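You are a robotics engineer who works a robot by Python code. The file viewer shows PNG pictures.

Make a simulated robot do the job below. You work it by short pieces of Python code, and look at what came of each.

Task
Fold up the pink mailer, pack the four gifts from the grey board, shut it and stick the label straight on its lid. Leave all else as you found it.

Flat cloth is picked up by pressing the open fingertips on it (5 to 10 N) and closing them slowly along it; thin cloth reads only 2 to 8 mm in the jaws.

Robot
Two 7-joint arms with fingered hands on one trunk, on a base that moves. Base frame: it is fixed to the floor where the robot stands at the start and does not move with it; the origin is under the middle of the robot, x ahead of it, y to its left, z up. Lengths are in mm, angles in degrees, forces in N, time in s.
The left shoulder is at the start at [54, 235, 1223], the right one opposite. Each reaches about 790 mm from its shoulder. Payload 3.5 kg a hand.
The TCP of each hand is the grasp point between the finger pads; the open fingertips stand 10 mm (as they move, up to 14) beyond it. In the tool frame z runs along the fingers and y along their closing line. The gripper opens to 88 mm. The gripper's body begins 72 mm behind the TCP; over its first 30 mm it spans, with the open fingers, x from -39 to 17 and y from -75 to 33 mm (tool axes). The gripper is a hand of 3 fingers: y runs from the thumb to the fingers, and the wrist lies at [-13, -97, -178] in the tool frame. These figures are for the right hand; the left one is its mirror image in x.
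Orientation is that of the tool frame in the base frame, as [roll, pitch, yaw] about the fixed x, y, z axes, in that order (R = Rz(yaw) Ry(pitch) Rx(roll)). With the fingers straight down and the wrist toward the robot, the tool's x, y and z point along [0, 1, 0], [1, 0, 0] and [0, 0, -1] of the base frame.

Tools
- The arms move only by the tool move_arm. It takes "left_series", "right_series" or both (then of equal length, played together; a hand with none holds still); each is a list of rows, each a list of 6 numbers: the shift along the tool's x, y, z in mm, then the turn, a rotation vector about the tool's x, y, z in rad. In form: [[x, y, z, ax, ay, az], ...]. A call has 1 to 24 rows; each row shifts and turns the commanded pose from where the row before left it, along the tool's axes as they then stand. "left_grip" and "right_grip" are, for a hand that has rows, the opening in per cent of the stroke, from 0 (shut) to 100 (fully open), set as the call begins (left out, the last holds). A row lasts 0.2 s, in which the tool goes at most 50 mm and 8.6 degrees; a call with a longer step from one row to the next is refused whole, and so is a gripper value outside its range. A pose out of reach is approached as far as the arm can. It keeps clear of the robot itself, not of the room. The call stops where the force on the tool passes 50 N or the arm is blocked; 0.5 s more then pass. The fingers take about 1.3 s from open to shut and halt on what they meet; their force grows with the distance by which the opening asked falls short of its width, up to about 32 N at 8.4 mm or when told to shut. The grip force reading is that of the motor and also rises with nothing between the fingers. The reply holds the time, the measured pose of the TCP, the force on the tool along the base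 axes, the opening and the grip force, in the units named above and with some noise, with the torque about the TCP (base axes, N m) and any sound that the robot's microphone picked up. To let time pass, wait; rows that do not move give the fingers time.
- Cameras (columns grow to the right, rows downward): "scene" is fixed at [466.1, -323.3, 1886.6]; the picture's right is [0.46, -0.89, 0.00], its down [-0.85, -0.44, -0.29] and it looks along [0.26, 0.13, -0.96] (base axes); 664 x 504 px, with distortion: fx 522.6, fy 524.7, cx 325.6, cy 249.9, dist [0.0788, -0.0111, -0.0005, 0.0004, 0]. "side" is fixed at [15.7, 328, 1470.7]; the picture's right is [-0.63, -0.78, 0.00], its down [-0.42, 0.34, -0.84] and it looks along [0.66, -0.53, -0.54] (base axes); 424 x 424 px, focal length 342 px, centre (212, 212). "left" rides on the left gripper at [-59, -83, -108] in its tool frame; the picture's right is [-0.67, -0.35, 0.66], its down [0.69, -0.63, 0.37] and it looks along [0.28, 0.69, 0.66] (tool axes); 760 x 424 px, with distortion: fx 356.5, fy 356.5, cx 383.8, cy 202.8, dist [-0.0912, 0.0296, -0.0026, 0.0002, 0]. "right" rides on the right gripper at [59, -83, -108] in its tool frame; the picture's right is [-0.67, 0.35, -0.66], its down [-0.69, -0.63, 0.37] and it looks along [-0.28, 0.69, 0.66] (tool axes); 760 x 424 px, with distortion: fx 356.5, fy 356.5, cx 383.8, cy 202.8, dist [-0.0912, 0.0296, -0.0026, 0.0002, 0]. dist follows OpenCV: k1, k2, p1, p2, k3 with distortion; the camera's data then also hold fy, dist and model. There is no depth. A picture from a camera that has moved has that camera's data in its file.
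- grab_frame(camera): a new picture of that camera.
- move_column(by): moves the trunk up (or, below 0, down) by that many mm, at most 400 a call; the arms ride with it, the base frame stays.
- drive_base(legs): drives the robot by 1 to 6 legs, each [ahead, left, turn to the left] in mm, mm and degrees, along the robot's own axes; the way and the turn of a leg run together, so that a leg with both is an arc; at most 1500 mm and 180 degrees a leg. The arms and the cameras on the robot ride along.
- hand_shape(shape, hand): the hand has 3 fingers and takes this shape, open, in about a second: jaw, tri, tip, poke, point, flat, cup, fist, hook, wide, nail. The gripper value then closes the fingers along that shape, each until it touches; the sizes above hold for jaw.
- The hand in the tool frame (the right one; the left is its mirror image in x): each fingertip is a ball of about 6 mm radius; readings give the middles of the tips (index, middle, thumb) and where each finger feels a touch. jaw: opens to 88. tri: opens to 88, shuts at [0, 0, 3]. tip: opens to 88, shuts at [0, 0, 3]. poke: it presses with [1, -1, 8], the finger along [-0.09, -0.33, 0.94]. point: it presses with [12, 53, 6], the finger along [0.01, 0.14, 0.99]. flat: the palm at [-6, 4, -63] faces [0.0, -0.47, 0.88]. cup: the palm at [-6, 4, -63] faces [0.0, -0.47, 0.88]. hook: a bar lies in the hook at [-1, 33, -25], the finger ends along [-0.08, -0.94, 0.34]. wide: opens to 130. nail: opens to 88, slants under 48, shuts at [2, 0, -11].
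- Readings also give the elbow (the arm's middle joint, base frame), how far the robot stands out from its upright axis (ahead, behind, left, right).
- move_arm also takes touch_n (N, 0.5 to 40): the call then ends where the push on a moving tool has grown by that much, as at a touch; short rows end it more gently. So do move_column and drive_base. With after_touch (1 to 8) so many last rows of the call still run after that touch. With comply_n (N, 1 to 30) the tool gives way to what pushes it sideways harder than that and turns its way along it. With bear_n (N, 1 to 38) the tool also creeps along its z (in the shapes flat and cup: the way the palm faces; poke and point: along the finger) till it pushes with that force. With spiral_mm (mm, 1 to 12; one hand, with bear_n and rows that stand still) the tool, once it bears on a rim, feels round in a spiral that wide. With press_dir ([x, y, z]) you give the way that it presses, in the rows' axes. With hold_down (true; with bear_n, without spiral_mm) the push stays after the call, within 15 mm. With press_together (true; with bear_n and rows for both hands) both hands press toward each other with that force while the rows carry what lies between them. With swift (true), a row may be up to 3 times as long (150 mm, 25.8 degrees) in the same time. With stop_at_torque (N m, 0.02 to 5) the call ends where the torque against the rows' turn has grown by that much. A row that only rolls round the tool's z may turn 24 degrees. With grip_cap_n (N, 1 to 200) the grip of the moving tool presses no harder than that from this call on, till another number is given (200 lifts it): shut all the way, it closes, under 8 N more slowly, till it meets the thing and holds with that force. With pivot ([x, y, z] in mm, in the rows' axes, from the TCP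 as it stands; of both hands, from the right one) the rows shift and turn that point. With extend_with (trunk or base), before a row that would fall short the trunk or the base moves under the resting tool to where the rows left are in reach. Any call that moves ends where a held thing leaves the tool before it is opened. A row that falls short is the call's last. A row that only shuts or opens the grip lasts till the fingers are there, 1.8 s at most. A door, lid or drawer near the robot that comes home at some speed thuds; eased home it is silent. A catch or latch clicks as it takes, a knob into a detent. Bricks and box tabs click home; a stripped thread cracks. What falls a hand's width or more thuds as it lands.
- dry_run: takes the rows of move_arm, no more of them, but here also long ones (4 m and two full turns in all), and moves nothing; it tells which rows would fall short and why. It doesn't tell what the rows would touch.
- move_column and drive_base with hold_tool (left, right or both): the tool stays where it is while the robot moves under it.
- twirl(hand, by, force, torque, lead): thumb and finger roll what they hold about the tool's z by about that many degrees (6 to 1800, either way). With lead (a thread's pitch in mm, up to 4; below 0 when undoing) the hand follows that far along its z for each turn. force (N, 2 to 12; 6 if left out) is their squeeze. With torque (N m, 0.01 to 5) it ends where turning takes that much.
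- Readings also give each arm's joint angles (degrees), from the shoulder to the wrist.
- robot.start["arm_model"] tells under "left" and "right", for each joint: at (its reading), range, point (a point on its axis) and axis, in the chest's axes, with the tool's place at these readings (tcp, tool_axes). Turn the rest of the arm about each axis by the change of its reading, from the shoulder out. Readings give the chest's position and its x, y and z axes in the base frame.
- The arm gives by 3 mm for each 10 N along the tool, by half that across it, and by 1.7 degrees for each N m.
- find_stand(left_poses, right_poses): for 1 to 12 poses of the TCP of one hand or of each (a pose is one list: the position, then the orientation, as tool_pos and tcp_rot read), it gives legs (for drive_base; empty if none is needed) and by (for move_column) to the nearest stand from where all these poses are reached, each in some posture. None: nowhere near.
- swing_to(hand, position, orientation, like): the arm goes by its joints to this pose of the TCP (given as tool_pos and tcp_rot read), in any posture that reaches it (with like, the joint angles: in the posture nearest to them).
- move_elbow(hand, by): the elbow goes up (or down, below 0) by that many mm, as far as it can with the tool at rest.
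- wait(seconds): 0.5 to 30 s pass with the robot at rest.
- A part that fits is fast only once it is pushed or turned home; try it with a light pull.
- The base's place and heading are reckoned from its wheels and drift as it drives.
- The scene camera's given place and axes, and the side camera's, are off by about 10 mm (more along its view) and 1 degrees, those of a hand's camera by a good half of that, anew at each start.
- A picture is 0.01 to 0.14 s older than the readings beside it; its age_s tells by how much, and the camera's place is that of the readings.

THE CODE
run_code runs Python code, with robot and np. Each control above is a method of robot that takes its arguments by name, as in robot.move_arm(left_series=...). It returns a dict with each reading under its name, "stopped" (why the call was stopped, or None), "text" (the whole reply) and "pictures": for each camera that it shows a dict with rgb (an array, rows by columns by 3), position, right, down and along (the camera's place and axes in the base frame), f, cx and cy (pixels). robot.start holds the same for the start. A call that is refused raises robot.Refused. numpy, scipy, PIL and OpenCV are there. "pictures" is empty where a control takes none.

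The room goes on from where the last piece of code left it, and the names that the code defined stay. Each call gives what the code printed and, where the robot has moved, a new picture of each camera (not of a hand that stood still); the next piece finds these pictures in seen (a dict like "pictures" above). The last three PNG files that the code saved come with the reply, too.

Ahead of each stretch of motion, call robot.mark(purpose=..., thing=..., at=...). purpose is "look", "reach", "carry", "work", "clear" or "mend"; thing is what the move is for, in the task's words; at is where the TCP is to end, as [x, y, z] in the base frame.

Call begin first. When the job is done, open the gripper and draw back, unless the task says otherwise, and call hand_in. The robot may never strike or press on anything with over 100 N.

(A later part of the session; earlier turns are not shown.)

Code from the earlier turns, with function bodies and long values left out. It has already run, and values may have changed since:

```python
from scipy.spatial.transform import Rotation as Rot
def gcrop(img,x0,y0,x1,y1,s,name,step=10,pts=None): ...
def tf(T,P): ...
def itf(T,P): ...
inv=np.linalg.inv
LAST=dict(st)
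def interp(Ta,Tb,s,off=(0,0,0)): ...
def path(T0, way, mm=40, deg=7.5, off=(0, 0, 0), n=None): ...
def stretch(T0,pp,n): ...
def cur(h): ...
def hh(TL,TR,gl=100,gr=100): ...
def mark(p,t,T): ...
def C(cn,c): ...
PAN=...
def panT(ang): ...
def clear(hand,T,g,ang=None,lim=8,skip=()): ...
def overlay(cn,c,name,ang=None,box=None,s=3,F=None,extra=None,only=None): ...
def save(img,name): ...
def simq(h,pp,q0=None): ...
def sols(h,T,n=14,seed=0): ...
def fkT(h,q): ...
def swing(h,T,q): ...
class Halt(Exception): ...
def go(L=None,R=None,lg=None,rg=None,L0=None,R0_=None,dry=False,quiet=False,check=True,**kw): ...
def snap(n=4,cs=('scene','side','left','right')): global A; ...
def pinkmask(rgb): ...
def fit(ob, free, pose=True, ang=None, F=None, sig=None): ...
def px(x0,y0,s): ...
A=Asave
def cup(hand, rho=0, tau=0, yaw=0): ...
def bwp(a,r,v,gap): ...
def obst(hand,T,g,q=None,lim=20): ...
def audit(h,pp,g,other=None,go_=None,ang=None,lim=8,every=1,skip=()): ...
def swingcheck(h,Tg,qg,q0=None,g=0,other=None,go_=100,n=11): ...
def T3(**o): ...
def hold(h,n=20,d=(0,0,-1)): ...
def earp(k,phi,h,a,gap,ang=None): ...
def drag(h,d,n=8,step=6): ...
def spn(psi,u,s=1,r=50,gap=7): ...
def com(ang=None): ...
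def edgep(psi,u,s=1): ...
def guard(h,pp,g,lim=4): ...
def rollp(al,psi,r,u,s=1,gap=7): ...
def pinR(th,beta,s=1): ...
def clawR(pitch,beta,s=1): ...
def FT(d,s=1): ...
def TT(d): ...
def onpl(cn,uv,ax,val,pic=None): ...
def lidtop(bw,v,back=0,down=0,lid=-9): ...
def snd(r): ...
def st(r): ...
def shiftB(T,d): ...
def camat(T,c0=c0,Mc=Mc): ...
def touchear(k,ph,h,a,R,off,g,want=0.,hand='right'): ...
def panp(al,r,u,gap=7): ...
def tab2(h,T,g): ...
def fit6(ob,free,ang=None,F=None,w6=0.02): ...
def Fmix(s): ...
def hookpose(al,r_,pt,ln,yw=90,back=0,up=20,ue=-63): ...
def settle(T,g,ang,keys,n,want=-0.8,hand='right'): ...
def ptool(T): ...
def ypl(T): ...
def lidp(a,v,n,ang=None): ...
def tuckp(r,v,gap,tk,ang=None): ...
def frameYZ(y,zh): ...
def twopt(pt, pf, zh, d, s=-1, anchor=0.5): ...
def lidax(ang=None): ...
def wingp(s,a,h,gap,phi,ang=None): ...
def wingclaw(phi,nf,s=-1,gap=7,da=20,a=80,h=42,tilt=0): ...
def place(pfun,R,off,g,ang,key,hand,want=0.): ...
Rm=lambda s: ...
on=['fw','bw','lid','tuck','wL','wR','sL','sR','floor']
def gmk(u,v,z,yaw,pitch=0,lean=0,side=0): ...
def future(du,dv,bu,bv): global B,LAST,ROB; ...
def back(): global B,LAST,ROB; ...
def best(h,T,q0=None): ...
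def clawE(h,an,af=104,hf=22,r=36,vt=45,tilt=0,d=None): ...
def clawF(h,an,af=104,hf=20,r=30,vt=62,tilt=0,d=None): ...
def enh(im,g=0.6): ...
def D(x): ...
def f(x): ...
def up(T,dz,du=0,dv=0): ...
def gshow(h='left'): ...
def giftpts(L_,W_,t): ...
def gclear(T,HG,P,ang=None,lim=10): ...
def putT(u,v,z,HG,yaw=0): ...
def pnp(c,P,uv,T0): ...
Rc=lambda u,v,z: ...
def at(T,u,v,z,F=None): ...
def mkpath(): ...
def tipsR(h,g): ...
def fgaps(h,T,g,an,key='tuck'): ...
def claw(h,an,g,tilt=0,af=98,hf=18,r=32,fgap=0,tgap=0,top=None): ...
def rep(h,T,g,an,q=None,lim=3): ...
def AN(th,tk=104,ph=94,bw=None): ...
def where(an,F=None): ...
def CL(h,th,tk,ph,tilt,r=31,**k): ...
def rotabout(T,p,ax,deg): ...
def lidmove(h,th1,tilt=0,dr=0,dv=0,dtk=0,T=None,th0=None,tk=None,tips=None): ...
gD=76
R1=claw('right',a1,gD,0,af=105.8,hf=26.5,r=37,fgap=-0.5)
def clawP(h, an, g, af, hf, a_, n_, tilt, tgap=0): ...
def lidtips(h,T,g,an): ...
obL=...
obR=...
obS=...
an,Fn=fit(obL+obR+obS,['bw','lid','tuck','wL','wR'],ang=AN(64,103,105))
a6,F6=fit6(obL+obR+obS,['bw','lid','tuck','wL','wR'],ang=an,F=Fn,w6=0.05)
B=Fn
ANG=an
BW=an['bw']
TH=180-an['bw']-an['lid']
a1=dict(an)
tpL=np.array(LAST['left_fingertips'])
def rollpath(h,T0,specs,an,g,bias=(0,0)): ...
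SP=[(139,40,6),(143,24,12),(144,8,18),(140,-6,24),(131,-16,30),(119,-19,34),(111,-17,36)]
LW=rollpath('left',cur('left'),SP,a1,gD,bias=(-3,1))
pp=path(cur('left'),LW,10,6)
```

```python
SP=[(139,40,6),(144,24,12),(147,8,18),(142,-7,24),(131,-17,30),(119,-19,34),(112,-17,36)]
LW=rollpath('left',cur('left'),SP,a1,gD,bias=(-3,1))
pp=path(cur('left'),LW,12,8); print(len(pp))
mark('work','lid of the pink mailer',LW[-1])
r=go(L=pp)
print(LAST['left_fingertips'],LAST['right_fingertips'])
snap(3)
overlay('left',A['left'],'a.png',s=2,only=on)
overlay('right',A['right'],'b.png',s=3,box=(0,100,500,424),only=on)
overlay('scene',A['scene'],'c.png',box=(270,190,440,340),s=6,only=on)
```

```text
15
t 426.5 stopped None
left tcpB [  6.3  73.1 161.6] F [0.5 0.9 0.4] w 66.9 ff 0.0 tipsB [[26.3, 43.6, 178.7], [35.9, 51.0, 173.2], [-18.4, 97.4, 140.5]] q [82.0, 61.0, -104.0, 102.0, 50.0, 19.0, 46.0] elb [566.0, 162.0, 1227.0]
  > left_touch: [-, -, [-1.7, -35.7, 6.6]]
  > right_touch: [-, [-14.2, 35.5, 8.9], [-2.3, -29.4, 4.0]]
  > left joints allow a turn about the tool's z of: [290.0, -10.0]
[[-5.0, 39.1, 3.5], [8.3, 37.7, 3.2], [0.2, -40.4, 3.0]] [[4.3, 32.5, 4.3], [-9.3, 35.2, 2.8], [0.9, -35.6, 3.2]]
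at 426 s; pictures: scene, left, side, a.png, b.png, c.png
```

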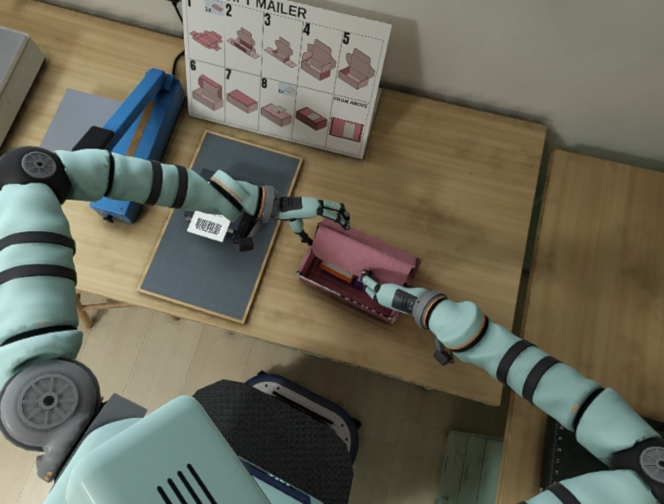

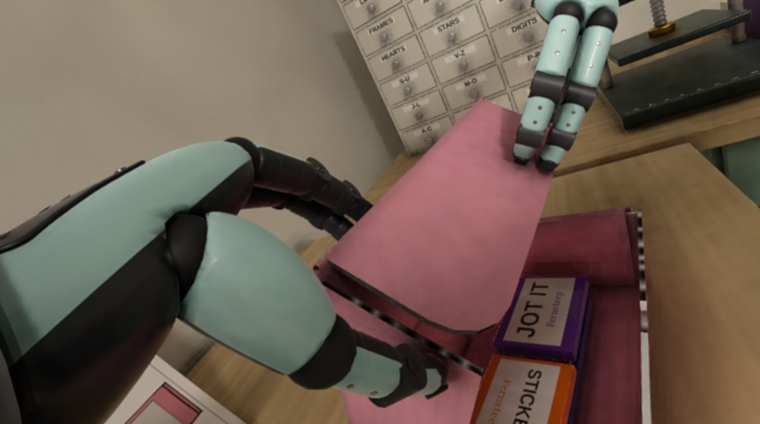

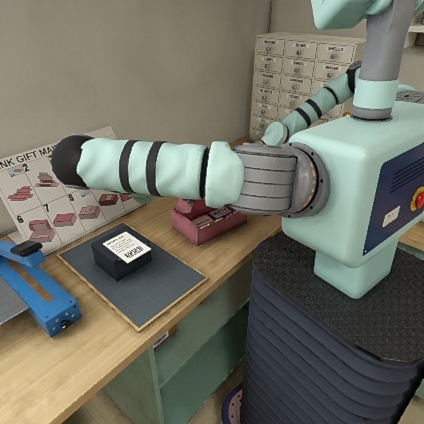

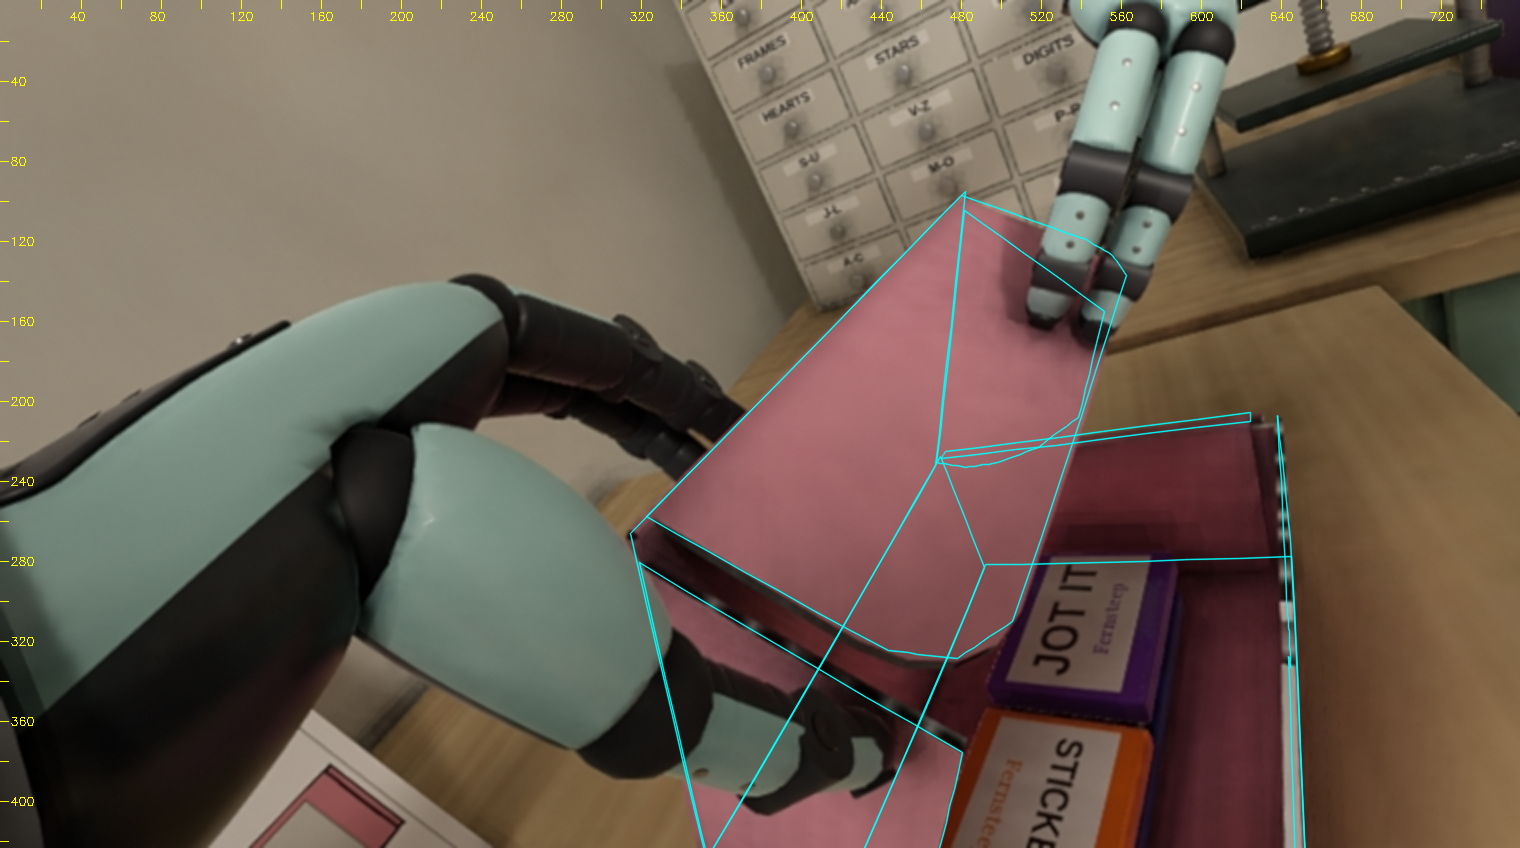

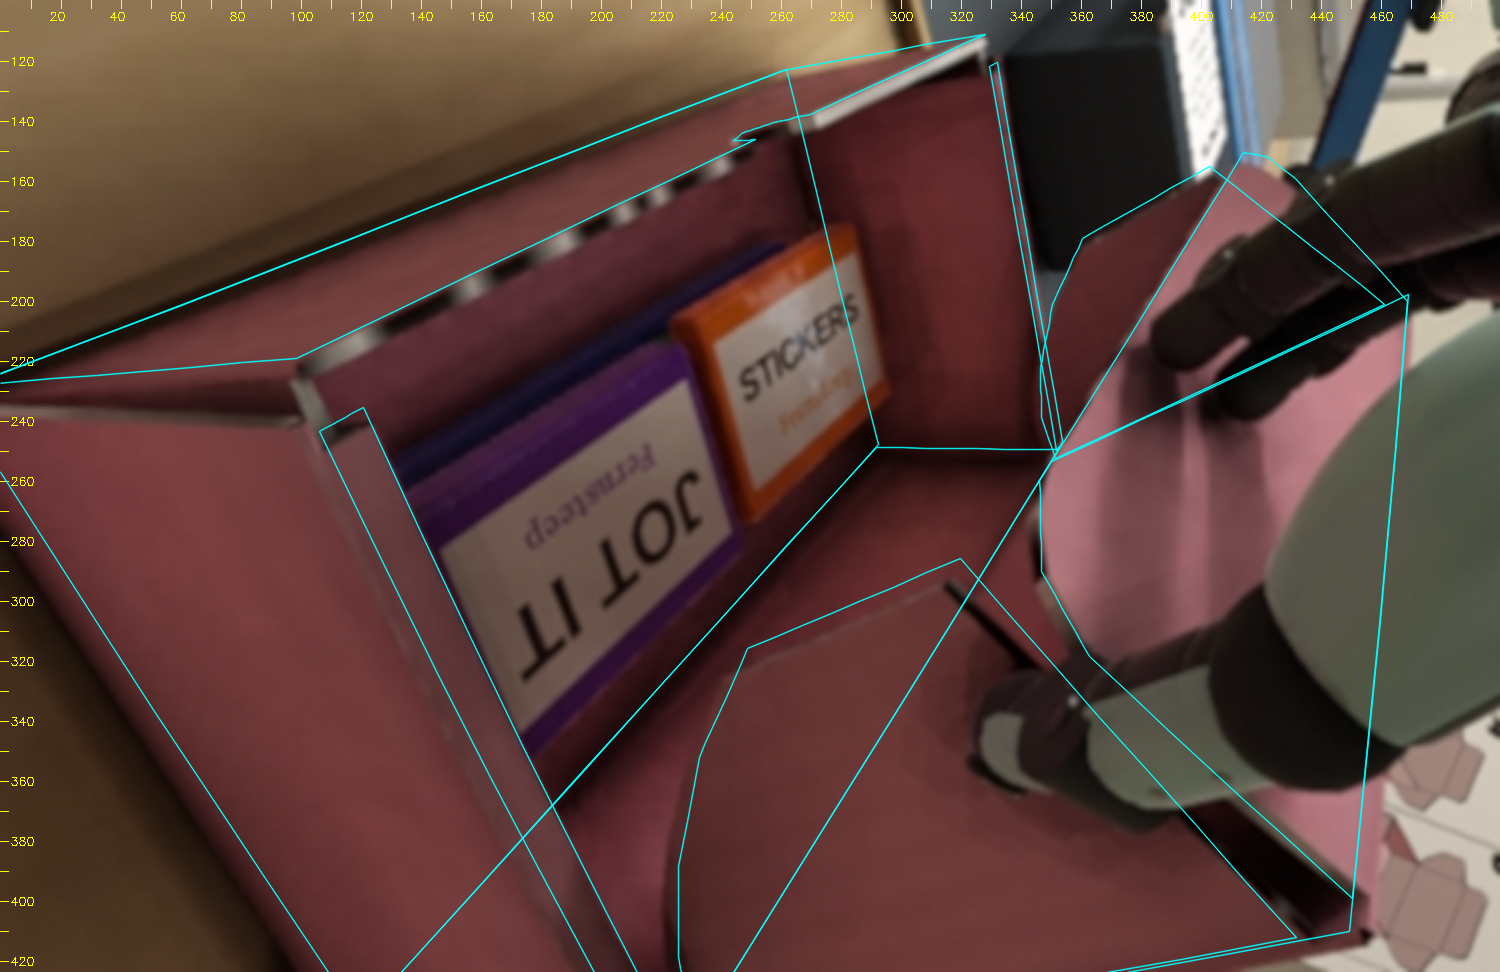

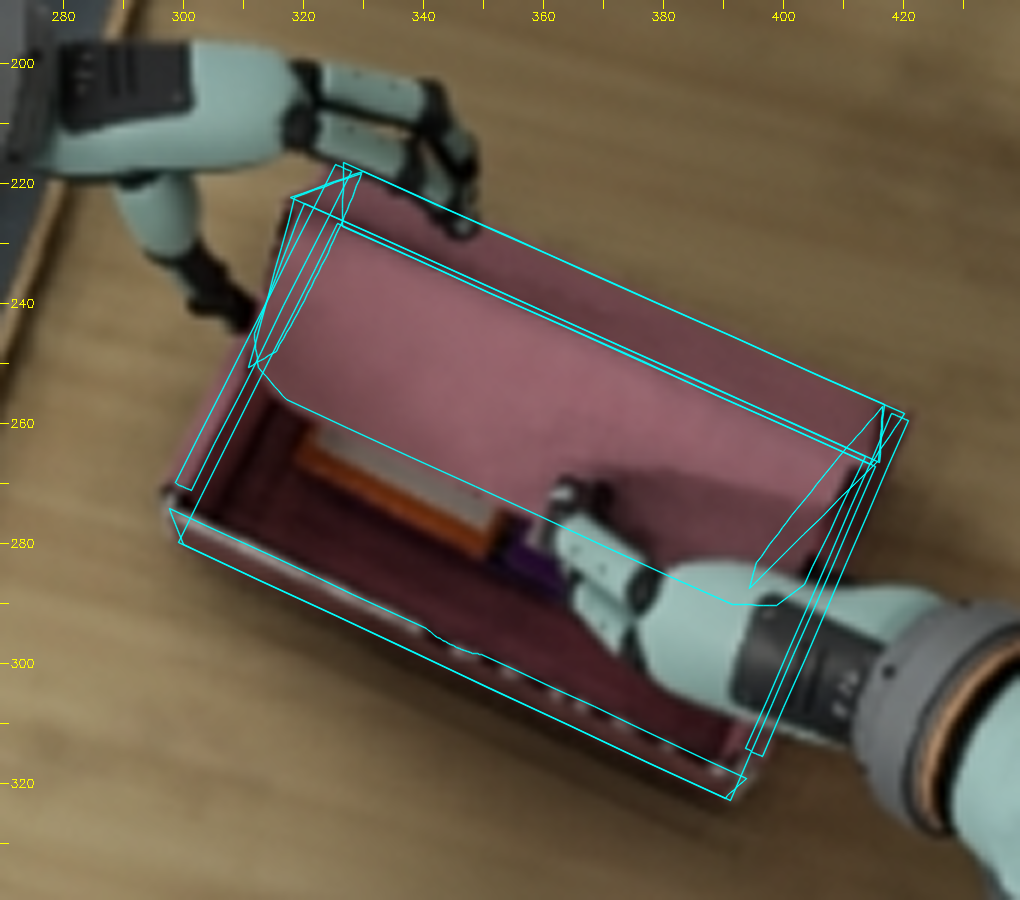

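```python
def LT(th): return B@panT(AN(th,105))['lid']
def inlid(T,th): return inv(LT(th))@T
tpL=np.array(LAST['left_fingertips']); tpR=np.array(LAST['right_fingertips'])
XL0=inlid(cur('left'),TH); XR0=inlid(cur('right'),TH)
print(np.round(tf(XL0,tpL)-[135.5,0,1],1).tolist(),np.round(tf(XR0,tpR)-[135.5,0,1],1).tolist())
aT={**AN(TH,105),'wL':95}
XL1=inlid(clawP('left',aT,gD,97,36,110,-10.5,36,tgap=-2),TH)
XR1=XR0.copy(); XR1[:3,3]+=[1.2,-3.5,-14]
print(np.round(tf(XL1,tpL)-[135.5,0,1],1).tolist(),np.round(tf(XR1,tpR)-[135.5,0,1],1).tolist())
ths=[TH,62,59.5,56.5,53.5,50.5,47.5,44]; fl=[0.7,0.85,1,1,1,1,1,1]; fr=[0,0.25,0.6,1,1,1,1,1]
pl=[LT(t)@interp(XL0,XL1,f) for t,f in zip(ths,fl)]; pr=[LT(t)@interp(XR0,XR1,f) for t,f in zip(ths,fr)]
for t,a,b in zip(ths,pl,pr):
    an_={**AN(t,106),'wL':95,'wR':103}
    print(round(t),np.round(itf(B,tf(a,tpL[0]))),np.round(itf(B,tf(a,tpL[2]))),np.round(itf(B,tf(b,tpR[1]))),clear('left',a,tpL,an_,lim=2),clear('right',b,tpR,an_,lim=2))
for t in (28,22):
    an_={**AN(t,106),'wL':95,'wR':103}; a=LT(t)@XL1; b=LT(t)@XR1
    print(t,clear('left',a,tpL,an_,lim=8),clear('right',b,tpR,an_,lim=8),obst('left',a,gD,None,30),hh(a,b,gD,gD),simq('left',path(cur('left'),[a]))[-1][0],simq('right',path(cur('right'),[b]))[-1][0])
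```

```text
[[114.6, 43.6, -13.8], [105.4, 51.0, -19.9], [100.4, 97.4, 43.2]] [[122.8, -32.0, 57.7], [126.7, -28.2, 44.8], [106.4, -96.7, 43.9]]
[[112.7, 34.6, -6.7], [103.8, 40.5, -14.7], [96.6, 99.6, 36.5]] [[124.0, -35.5, 43.7], [127.9, -31.7, 30.8], [107.6, -100.2, 29.9]]
63 [ 23.  37. 175.] [-13.  99. 140.] [-32. -28. 163.] [('lid', 'idxD', 1.4), ('wL', 'thD', -3.6)] [('tuck', 'thD', -2.2), ('wR', 'thD', 0.6)]
62 [ 19.  36. 173.] [-14.  99. 138.] [-31. -29. 163.] [('lid', 'idxD', 0.3), ('wL', 'thD', -3.4)] [('tuck', 'thD', -1.5), ('wR', 'thD', 0.7)]
60 [ 14.  35. 171.] [-15. 100. 135.] [-31. -30. 161.] [('lid', 'idxD', -0.8), ('wL', 'thD', -3.3)] [('tuck', 'thD', -0.3), ('wR', 'thD', 0.8)]
56 [  8.  35. 168.] [-19. 100. 130.] [-31. -32. 160.] [('lid', 'idxD', -0.8), ('wL', 'thD', -3.3)] [('tuck', 'idxD', 0.2), ('wR', 'thD', 0.9)]
54 [  3.  35. 165.] [-22. 100. 126.] [-36. -32. 154.] [('lid', 'idxD', -0.8), ('wL', 'thD', -3.3)] [('tuck', 'idxD', 0.2), ('wR', 'thD', 0.9)]
50 [ -1.  35. 161.] [-25. 100. 121.] [-40. -32. 149.] [('lid', 'idxD', -0.8), ('wL', 'thD', -3.3)] [('tuck', 'idxD', 0.2), ('wR', 'thD', 0.9)]
48 [ -6.  35. 158.] [-27. 100. 117.] [-44. -32. 143.] [('lid', 'idxD', -0.8), ('wL', 'thD', -3.3)] [('tuck', 'idxD', 0.2), ('wR', 'thD', 0.9)]
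44 [-11.  35. 153.] [-30. 100. 111.] [-48. -32. 137.] [('lid', 'idxD', -0.8), ('wL', 'thD', -3.3)] [('tuck', 'idxD', 0.2), ('wR', 'thD', 0.9)]
28 [('lid', 'idxD', -0.8), ('tuck', 'idxD', 6.9), ('eFL', 'thD', 8.0), ('oL', 'thD', 5.7), ('sL', 'thD', 3.7), ('iL', 'thD', 3.7), ('wL', 'thD', -3.3)] [('tuck', 'idxD', 0.2), ('wR', 'thD', 0.9)] [] (62, 'idxD', 'midD') [45, 59, -70, 109, 33, 5, 7] [54, 60, -92, 119, -49, -28, 47]
22 [('lid', 'idxD', -0.8), ('tuck', 'idxD', 6.9), ('eFL', 'thD', -1.3), ('oL', 'thD', -1.0), ('sL', 'thD', -6.6), ('iL', 'thD', -6.6), ('wL', 'thD', -3.3)] [('fw', 'idxD', -0.2), ('tuck', 'idxD', 0.2), ('eFR', 'thD', 7.3), ('oR', 'thD', 4.9), ('sR', 'thD', 3.1), ('iR', 'thD', 3.1), ('wR', 'thD', 0.9)] [] (62, 'idxD', 'midD') [38, 56, -66, 109, 29, 6, 1] [49, 57, -91, 116, -59, -31, 50]
at 426 s; pictures: none, as the robot has not moved
```

```python
r=go(L=pl,R=pr)
print(LAST['left_fingertips'],LAST['right_fingertips'])
snap(3); an={**AN(44,106),'wL':95,'wR':103}
overlay('left',A['left'],'a.png',ang=an,s=2,only=on)
overlay('right',A['right'],'b.png',ang=an,s=3,box=(0,80,500,424),only=on)
overlay('scene',A['scene'],'c.png',ang=an,box=(270,190,440,340),s=6,only=on)
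```

```text
Traceback (most recent call last):
  File "code279", line 1, in <module>
    r=go(L=pl,R=pr)
  File "code24", line 14, in go
    r=robot.move_arm(**a,**kw)
Refused: row 1 steps farther than a row can; nothing moved
at 426 s; pictures: scene, side
```

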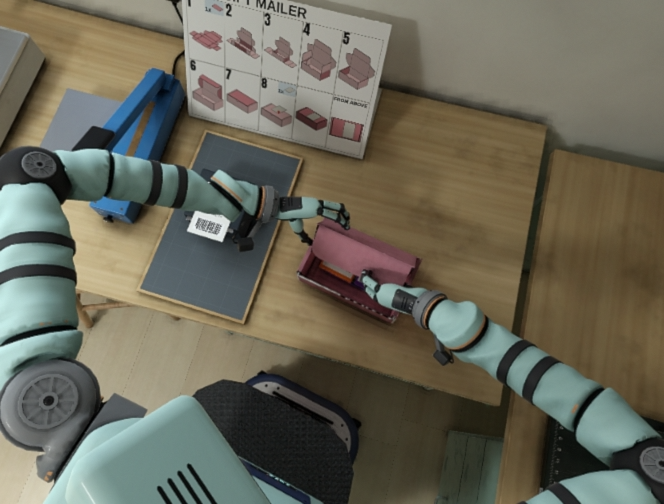

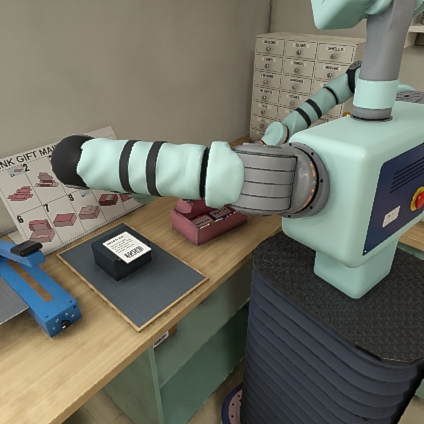

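```python
pl=[interp(cur('left'),pl[0],0.5)]+pl; pr=[cur('right')]+pr
r=go(L=pl,R=pr)
print(LAST['left_fingertips'],LAST['right_fingertips'])
snap(3); an={**AN(44,106),'wL':95,'wR':103}
overlay('left',A['left'],'a.png',ang=an,s=2,only=on)
overlay('right',A['right'],'b.png',ang=an,s=3,box=(0,80,500,424),only=on)
overlay('scene',A['scene'],'c.png',ang=an,box=(270,190,440,340),s=6,only=on)
```

```text
t 428.7 stopped None
left tcpB [-16.6  70.7 135.5] F [3.7 1.  2.4] w 64.6 ff 0.2 tipsB [[-9.0, 35.4, 154.7], [3.0, 42.2, 153.0], [-28.5, 101.3, 113.0]] q [68.0, 62.0, -91.0, 107.0, 40.0, 10.0, 27.0] elb [547.0, 183.0, 1180.0]
right tcpB [-45.1 -68.5 127.4] F [-2.6 -1.6  0.5] w 58.3 ff 0.7 tipsB [[-54.1, -36.9, 123.6], [-47.2, -34.0, 135.3], [-32.2, -102.6, 123.0]] q [70.0, 63.0, -98.0, 122.0, -26.0, -18.0, 46.0] elb [552.0, -714.0, 1187.0]
  > left_touch: [[-8.3, 37.4, 5.0], -, [-1.2, -36.6, 5.3]]
  > right_touch: [[7.7, 35.7, 9.6], [-5.1, 33.9, 9.2], [-0.2, -31.9, -0.4]]
  > left joints allow a turn about the tool's z of: [210.0, -120.0]
  > right joints allow a turn about the tool's z of: [140.0, -70.0]
[[-5.3, 40.4, 2.9], [8.3, 37.7, 3.2], [-0.3, -39.8, 1.4]] [[4.3, 32.5, 4.3], [-9.4, 34.0, 3.3], [0.3, -36.6, 2.8]]
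at 429 s; pictures: scene, right, left, side, a.png, b.png, c.png
```

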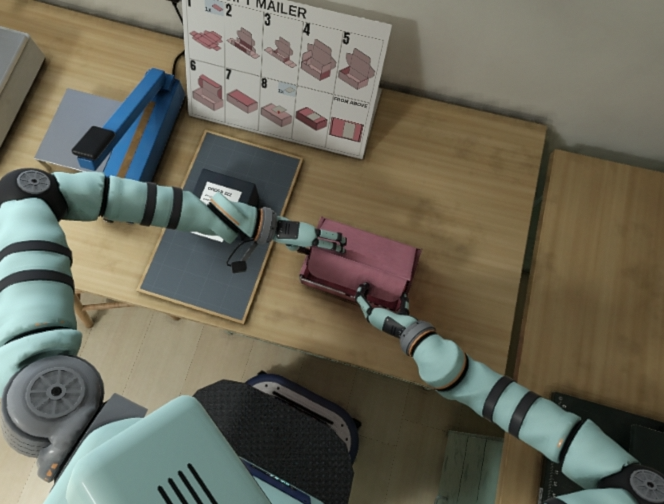

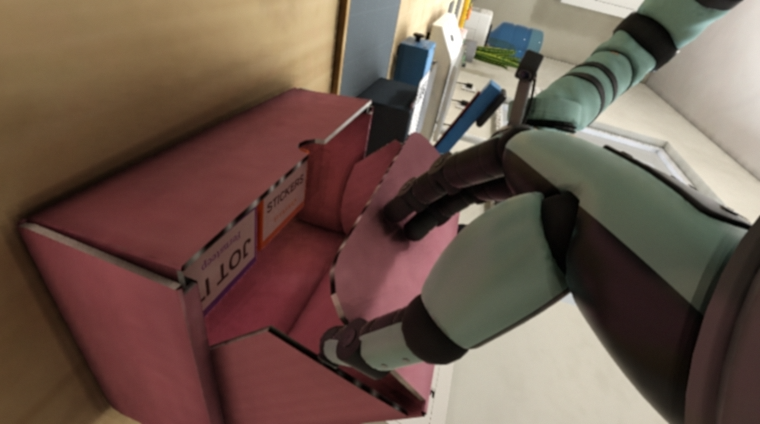

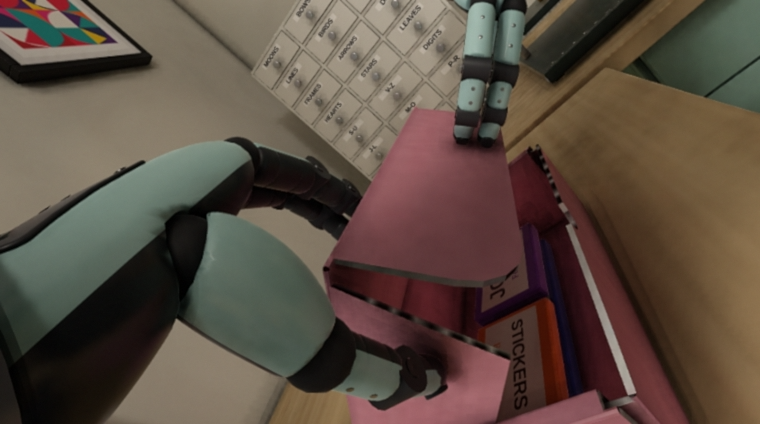

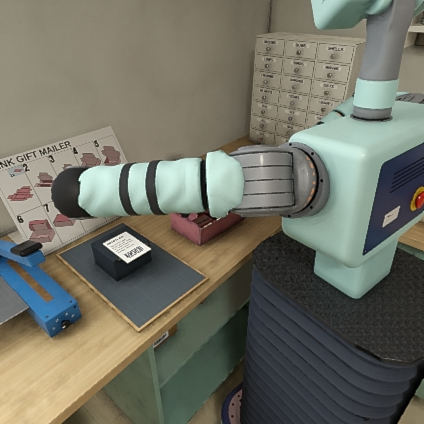

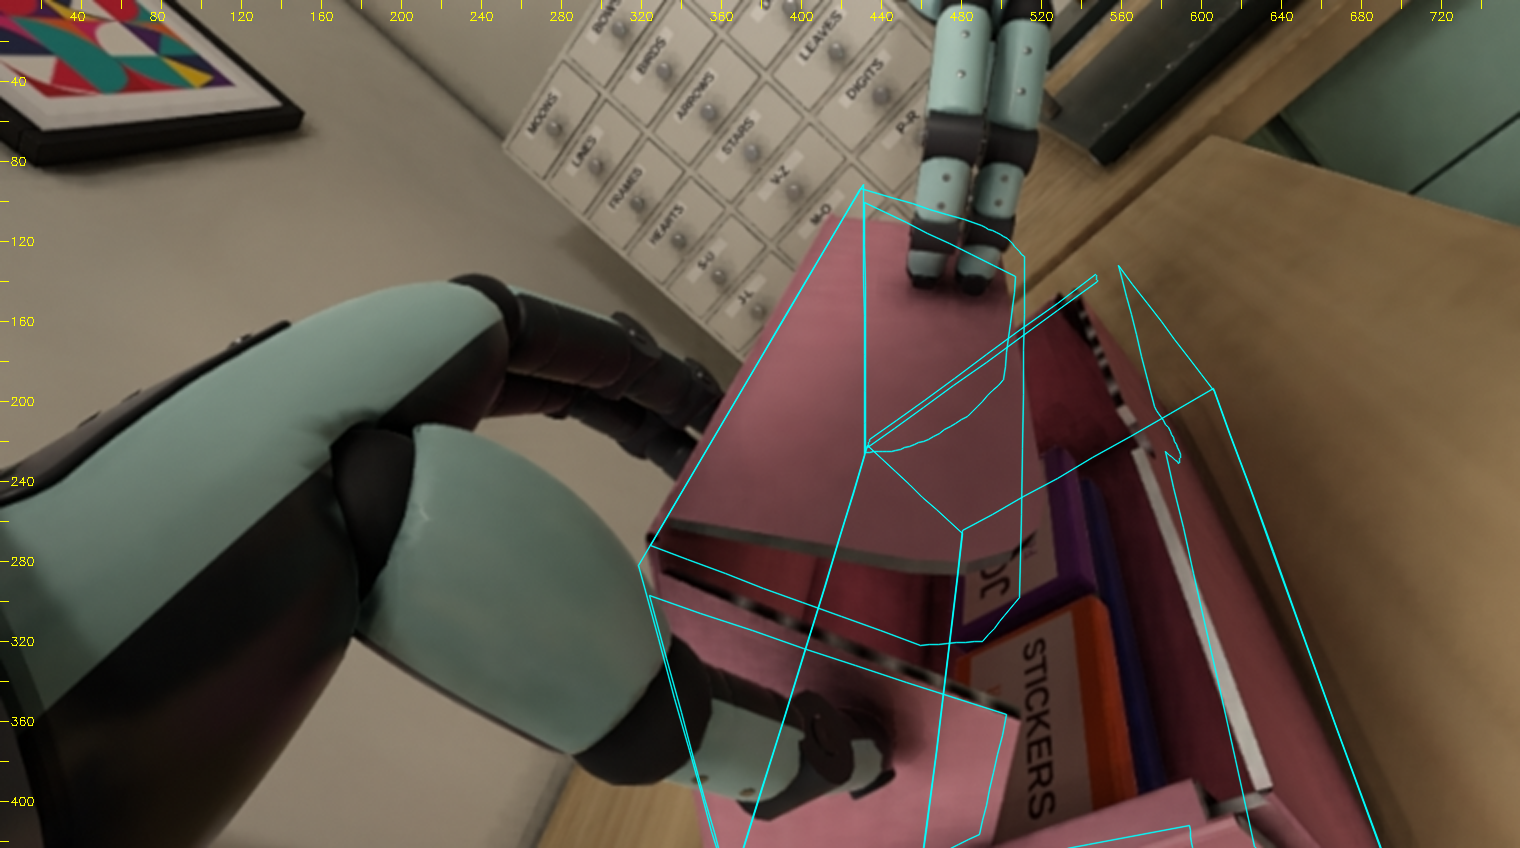

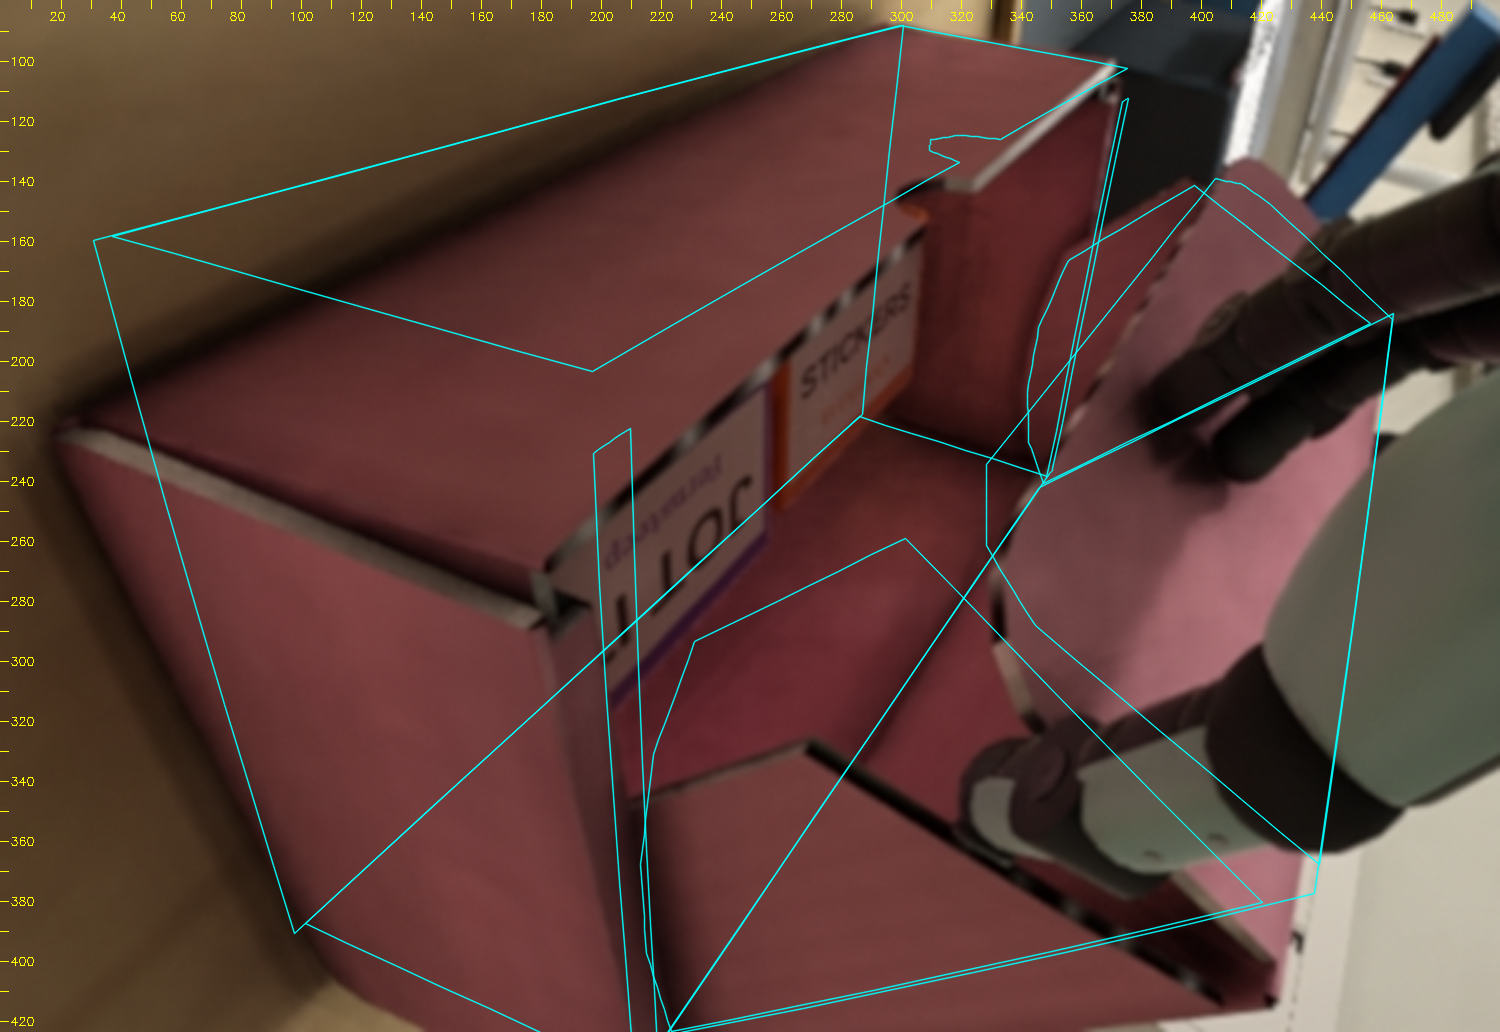

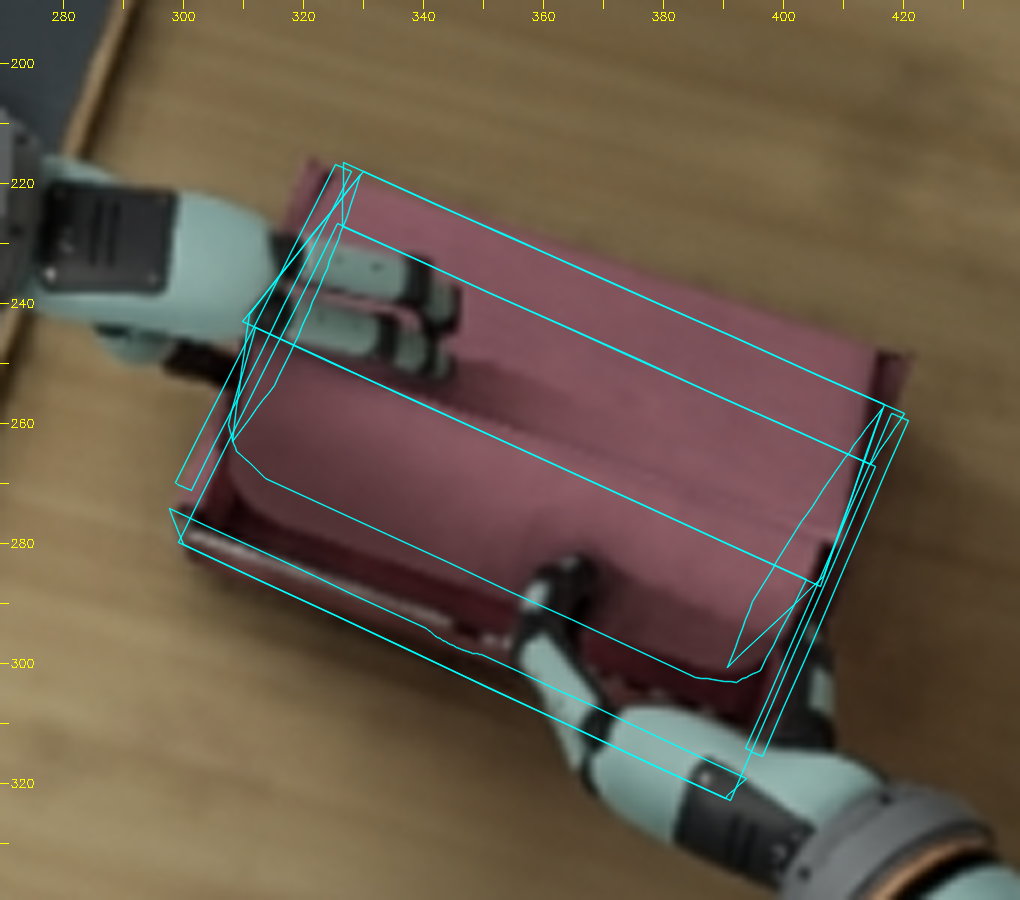

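```python
import inspect
snap(4)
print(ANG,TH,BW)
ob=[('left','lid',(264,97.5),(323,269)),('left','lid',(264,-95),(415,107)),('left','wL',(236,157),(509,358)),('left','fw',(-135,-104),(530,148)),('left','fw',(-135,10),(568,225)),('left','fw',(-135,104),(632,393)),('left','tuck',(326,76),(517,270)),
('right','fw',(-135,-104),(182,268)),('right','fw',(-135,104),(371,101)),('right','fw',(-135,10),(322,143)),('right','floor',(-67,-107,0),(19,222)),('right','floor',(-67,107,0),(299,89)),('right','wR',(236,-157),(269,329)),('right','lid',(264,-97.5),(424,414)),('right','tuck',(326,76),(412,133)),
('scene','fw',(-135,104),(300,278)),('scene','bw',(135.5,105),(321.5,216.5)),('scene','bw',(135.5,-105),(421,249))]
an,F=fit(ob,['lid','tuck','wL','wR','bw','fw'],ang=AN(44,95,94))
print(an, F[:3,3], np.degrees(np.arctan2(F[1,0],F[0,0])), 'theta',180-an['bw']-an['lid'])
on=['floor','fw','bw','lid','tuck','wL','wR']
overlay('left',A['left'],'a.png',ang=an,F=F,s=2,only=on)
overlay('right',A['right'],'b.png',ang=an,F=F,s=2,only=on)
overlay('scene',A['scene'],'c.png',ang=an,F=F,box=(260,180,460,340),s=6,only=on)
```

```text
{'floor': 0.0, 'fw': np.float64(85.83036555822238), 'bw': np.float64(91.13859003875419), 'lid': np.float64(25.3719206487291), 'tuck': np.float64(101.94096164200627), 'eFL': 90, 'eBL': 90, 'oL': 90, 'sL': 90, 'iL': 90, 'wL': np.float64(94.26632618713751), 'eFR': 90, 'eBR': 90, 'oR': 90, 'sR': 90, 'iR': 90, 'wR': np.float64(107.91531939660064)} 63.48948931251671 91.13859003875419
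shift [11.1  0.5  6.5] {'lid': np.float64(41.2), 'tuck': np.float64(99.2), 'wL': np.float64(86.8), 'wR': np.float64(87.1), 'bw': np.float64(94.3), 'fw': np.float64(83.4)} res [[2.2, 0.4], [-0.4, 0.7], [0.4, -0.0], [2.6, -0.9], [-0.7, -0.3], [-1.3, -1.3], [-0.5, -1.0], [1.6, -0.8], [0.6, -0.2], [1.5, -0.6], [3.2, 0.1], [-1.7, -0.8], [0.8, 0.4], [-0.3, -0.1], [-0.7, 1.1], [1.5, -0.5], [1.2, 1.0], [-1.0, 0.0]]
{'floor': 0.0, 'fw': np.float64(83.35291844712376), 'bw': np.float64(94.27099700265188), 'lid': np.float64(41.19782909891157), 'tuck': np.float64(99.16634769631078), 'eFL': 90, 'eBL': 90, 'oL': 90, 'sL': 90, 'iL': 90, 'wL': np.float64(86.80392060614817), 'eFR': 90, 'eBR': 90, 'oR': 90, 'sR': 90, 'iR': 90, 'wR': np.float64(87.12711780629648)} [ 772.47708117 -264.82453138  800.5       ] 7.82809398000245 theta 44.53117389843655
at 429 s; pictures: a.png, b.png, c.png
```

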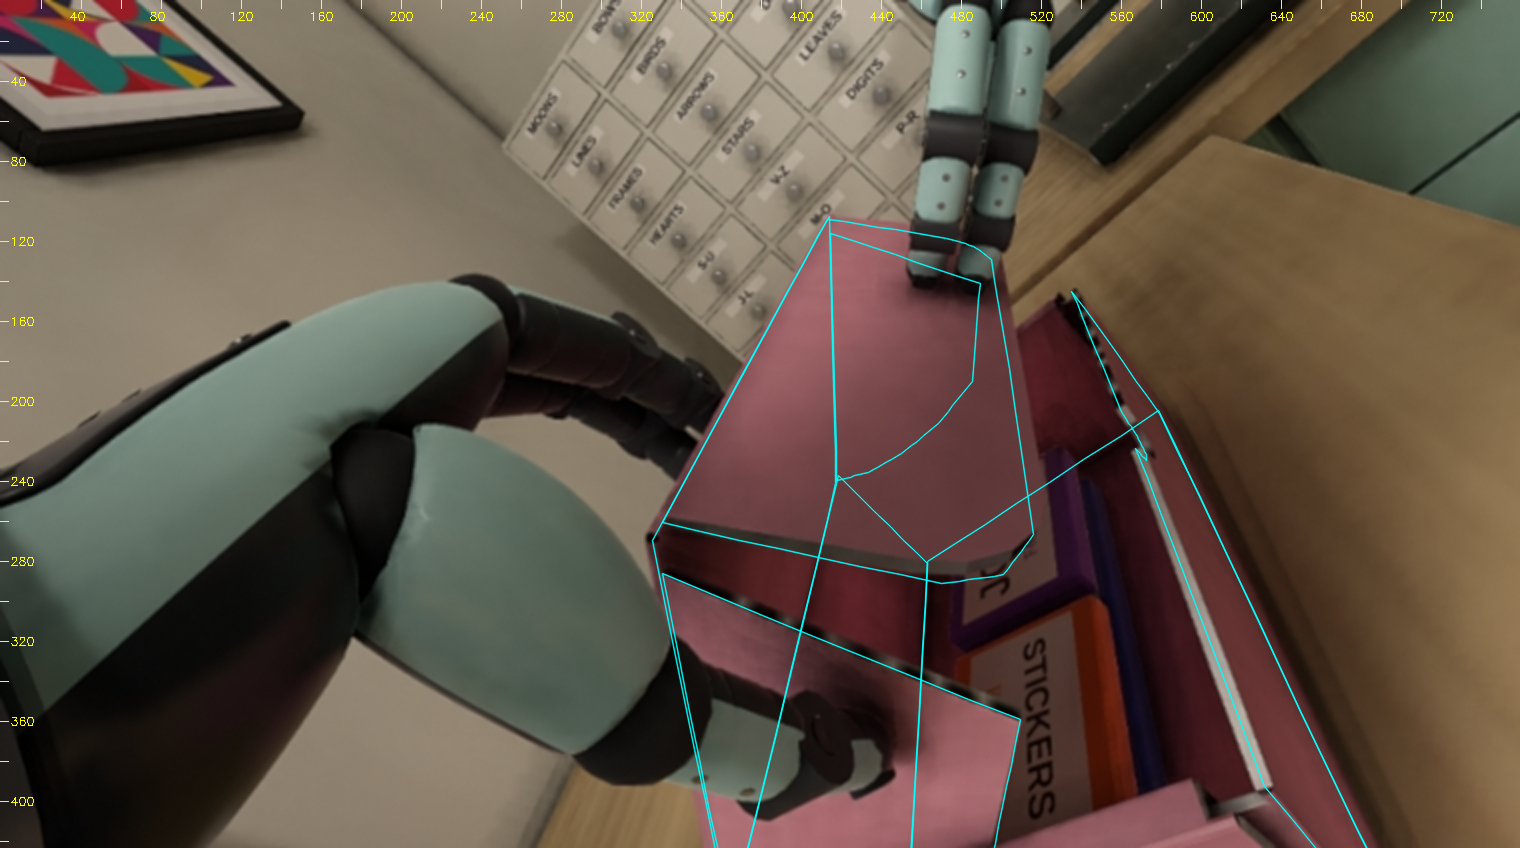

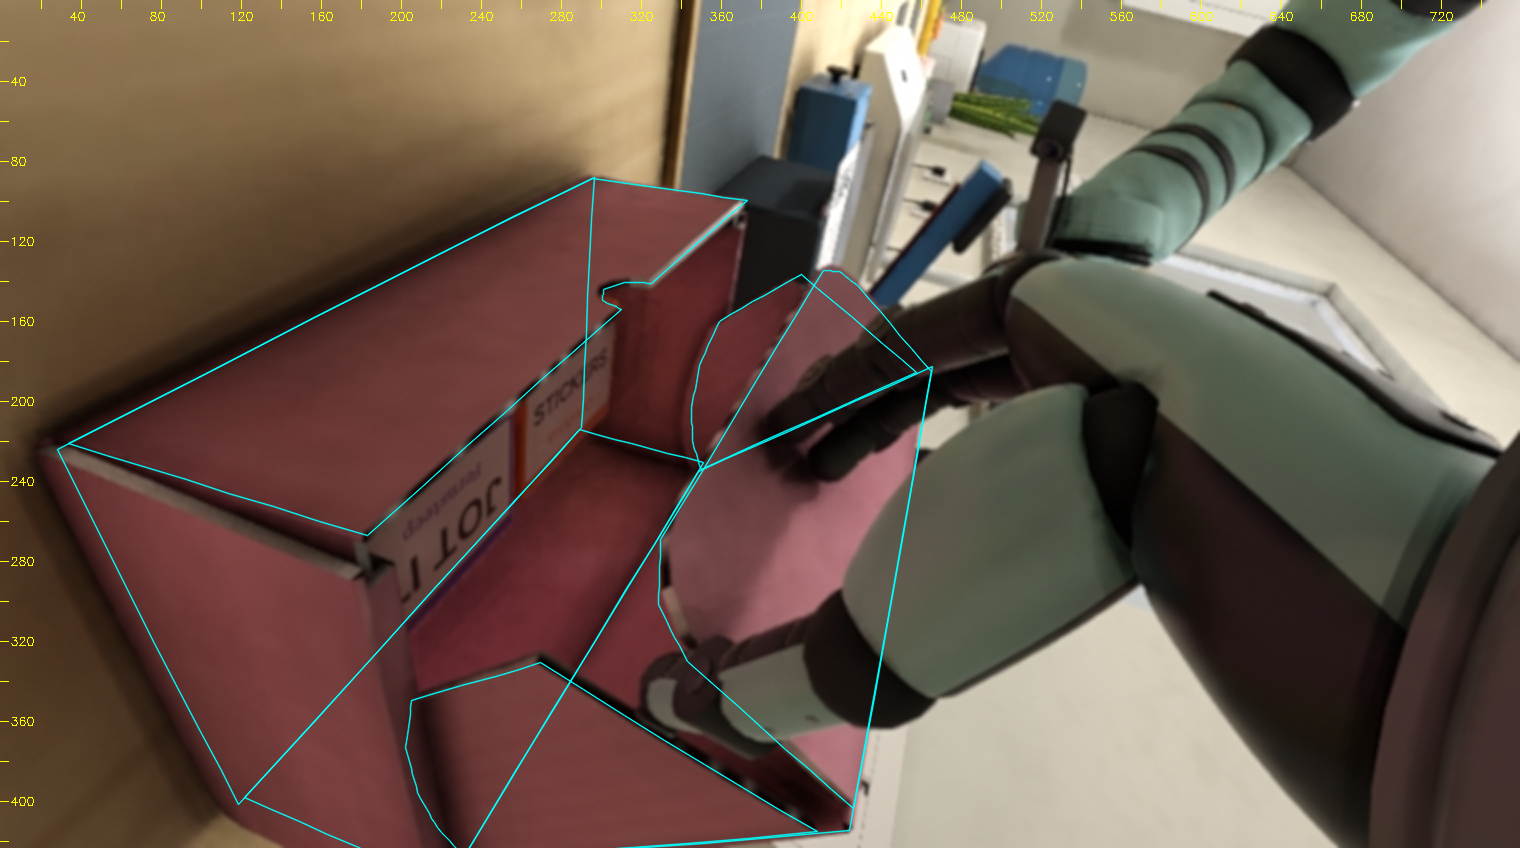

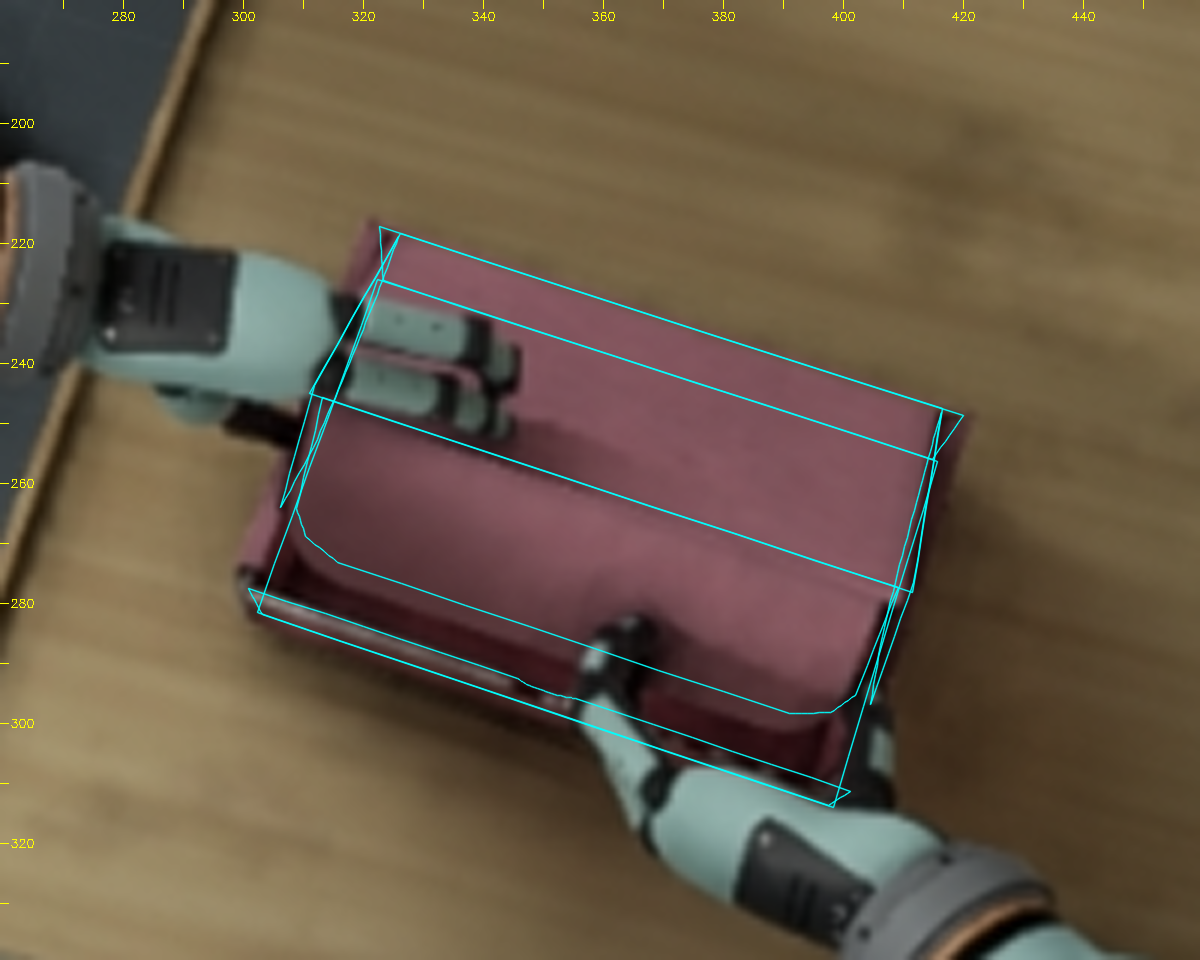

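```python
for k in ['floor','fw','bw','lid','tuck','wR','oR','sR','iR']: print(k,PAN[k])
gcrop(A['right']['rgb'],0,170,240,424,5,'a.png',10)
gcrop(A['right']['rgb'],270,60,480,260,5,'b.png',10)
gcrop(A['left']['rgb'],440,100,700,424,4,'c.png',10);
```

```text
floor (None, None, None, [(-66.5, -107), (66.5, -107), (66.5, 107), (-66.5, 107)])
fw ('floor', (-66.5, 0), (0, 1), [(-66.5, -105), (-66.5, 105), (-135.3, 105), (-135.3, 10), (-128, 7), (-125, 0), (-128, -7), (-135.3, -10), (-135.3, -105)])
bw ('floor', (66.5, 0), (0, -1), [(66.5, -105), (66.5, 105), (135.5, 105), (135.5, -105)])
lid ('bw', (135.5, 0), (0, -1), [(135.5, -97.5), (135.5, 97.5), (264, 97.5), (264, -97.5)])
tuck ('lid', (264, 0), (0, -1), [(264, -93), (264, 93), (310, 93), (320, 88), (326, 76), (326, -76), (320, -88), (310, -93)])
wR ('lid', (0, -97.5), (-1, 0), [(137.5, -98), (143, -113), (154, -128), (171, -144), (192, -157), (236, -157), (257, -98)])
oR ('floor', (0, -107), (-1, 0), [(-67, -107), (67, -107), (67, -177), (-67, -177)])
sR ('oR', (0, -177), (-1, 0), [(-63, -177), (63, -177), (63, -183), (-63, -183)])
iR ('sR', (0, -183), (-1, 0), [(-63, -183), (63, -183), (60.5, -251), (47, -251), (46, -254), (24, -254), (23, -251), (-23, -251), (-24, -254), (-46, -254), (-47, -251), (-60.5, -251)])
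at 429 s; pictures: a.png, b.png, c.png
```

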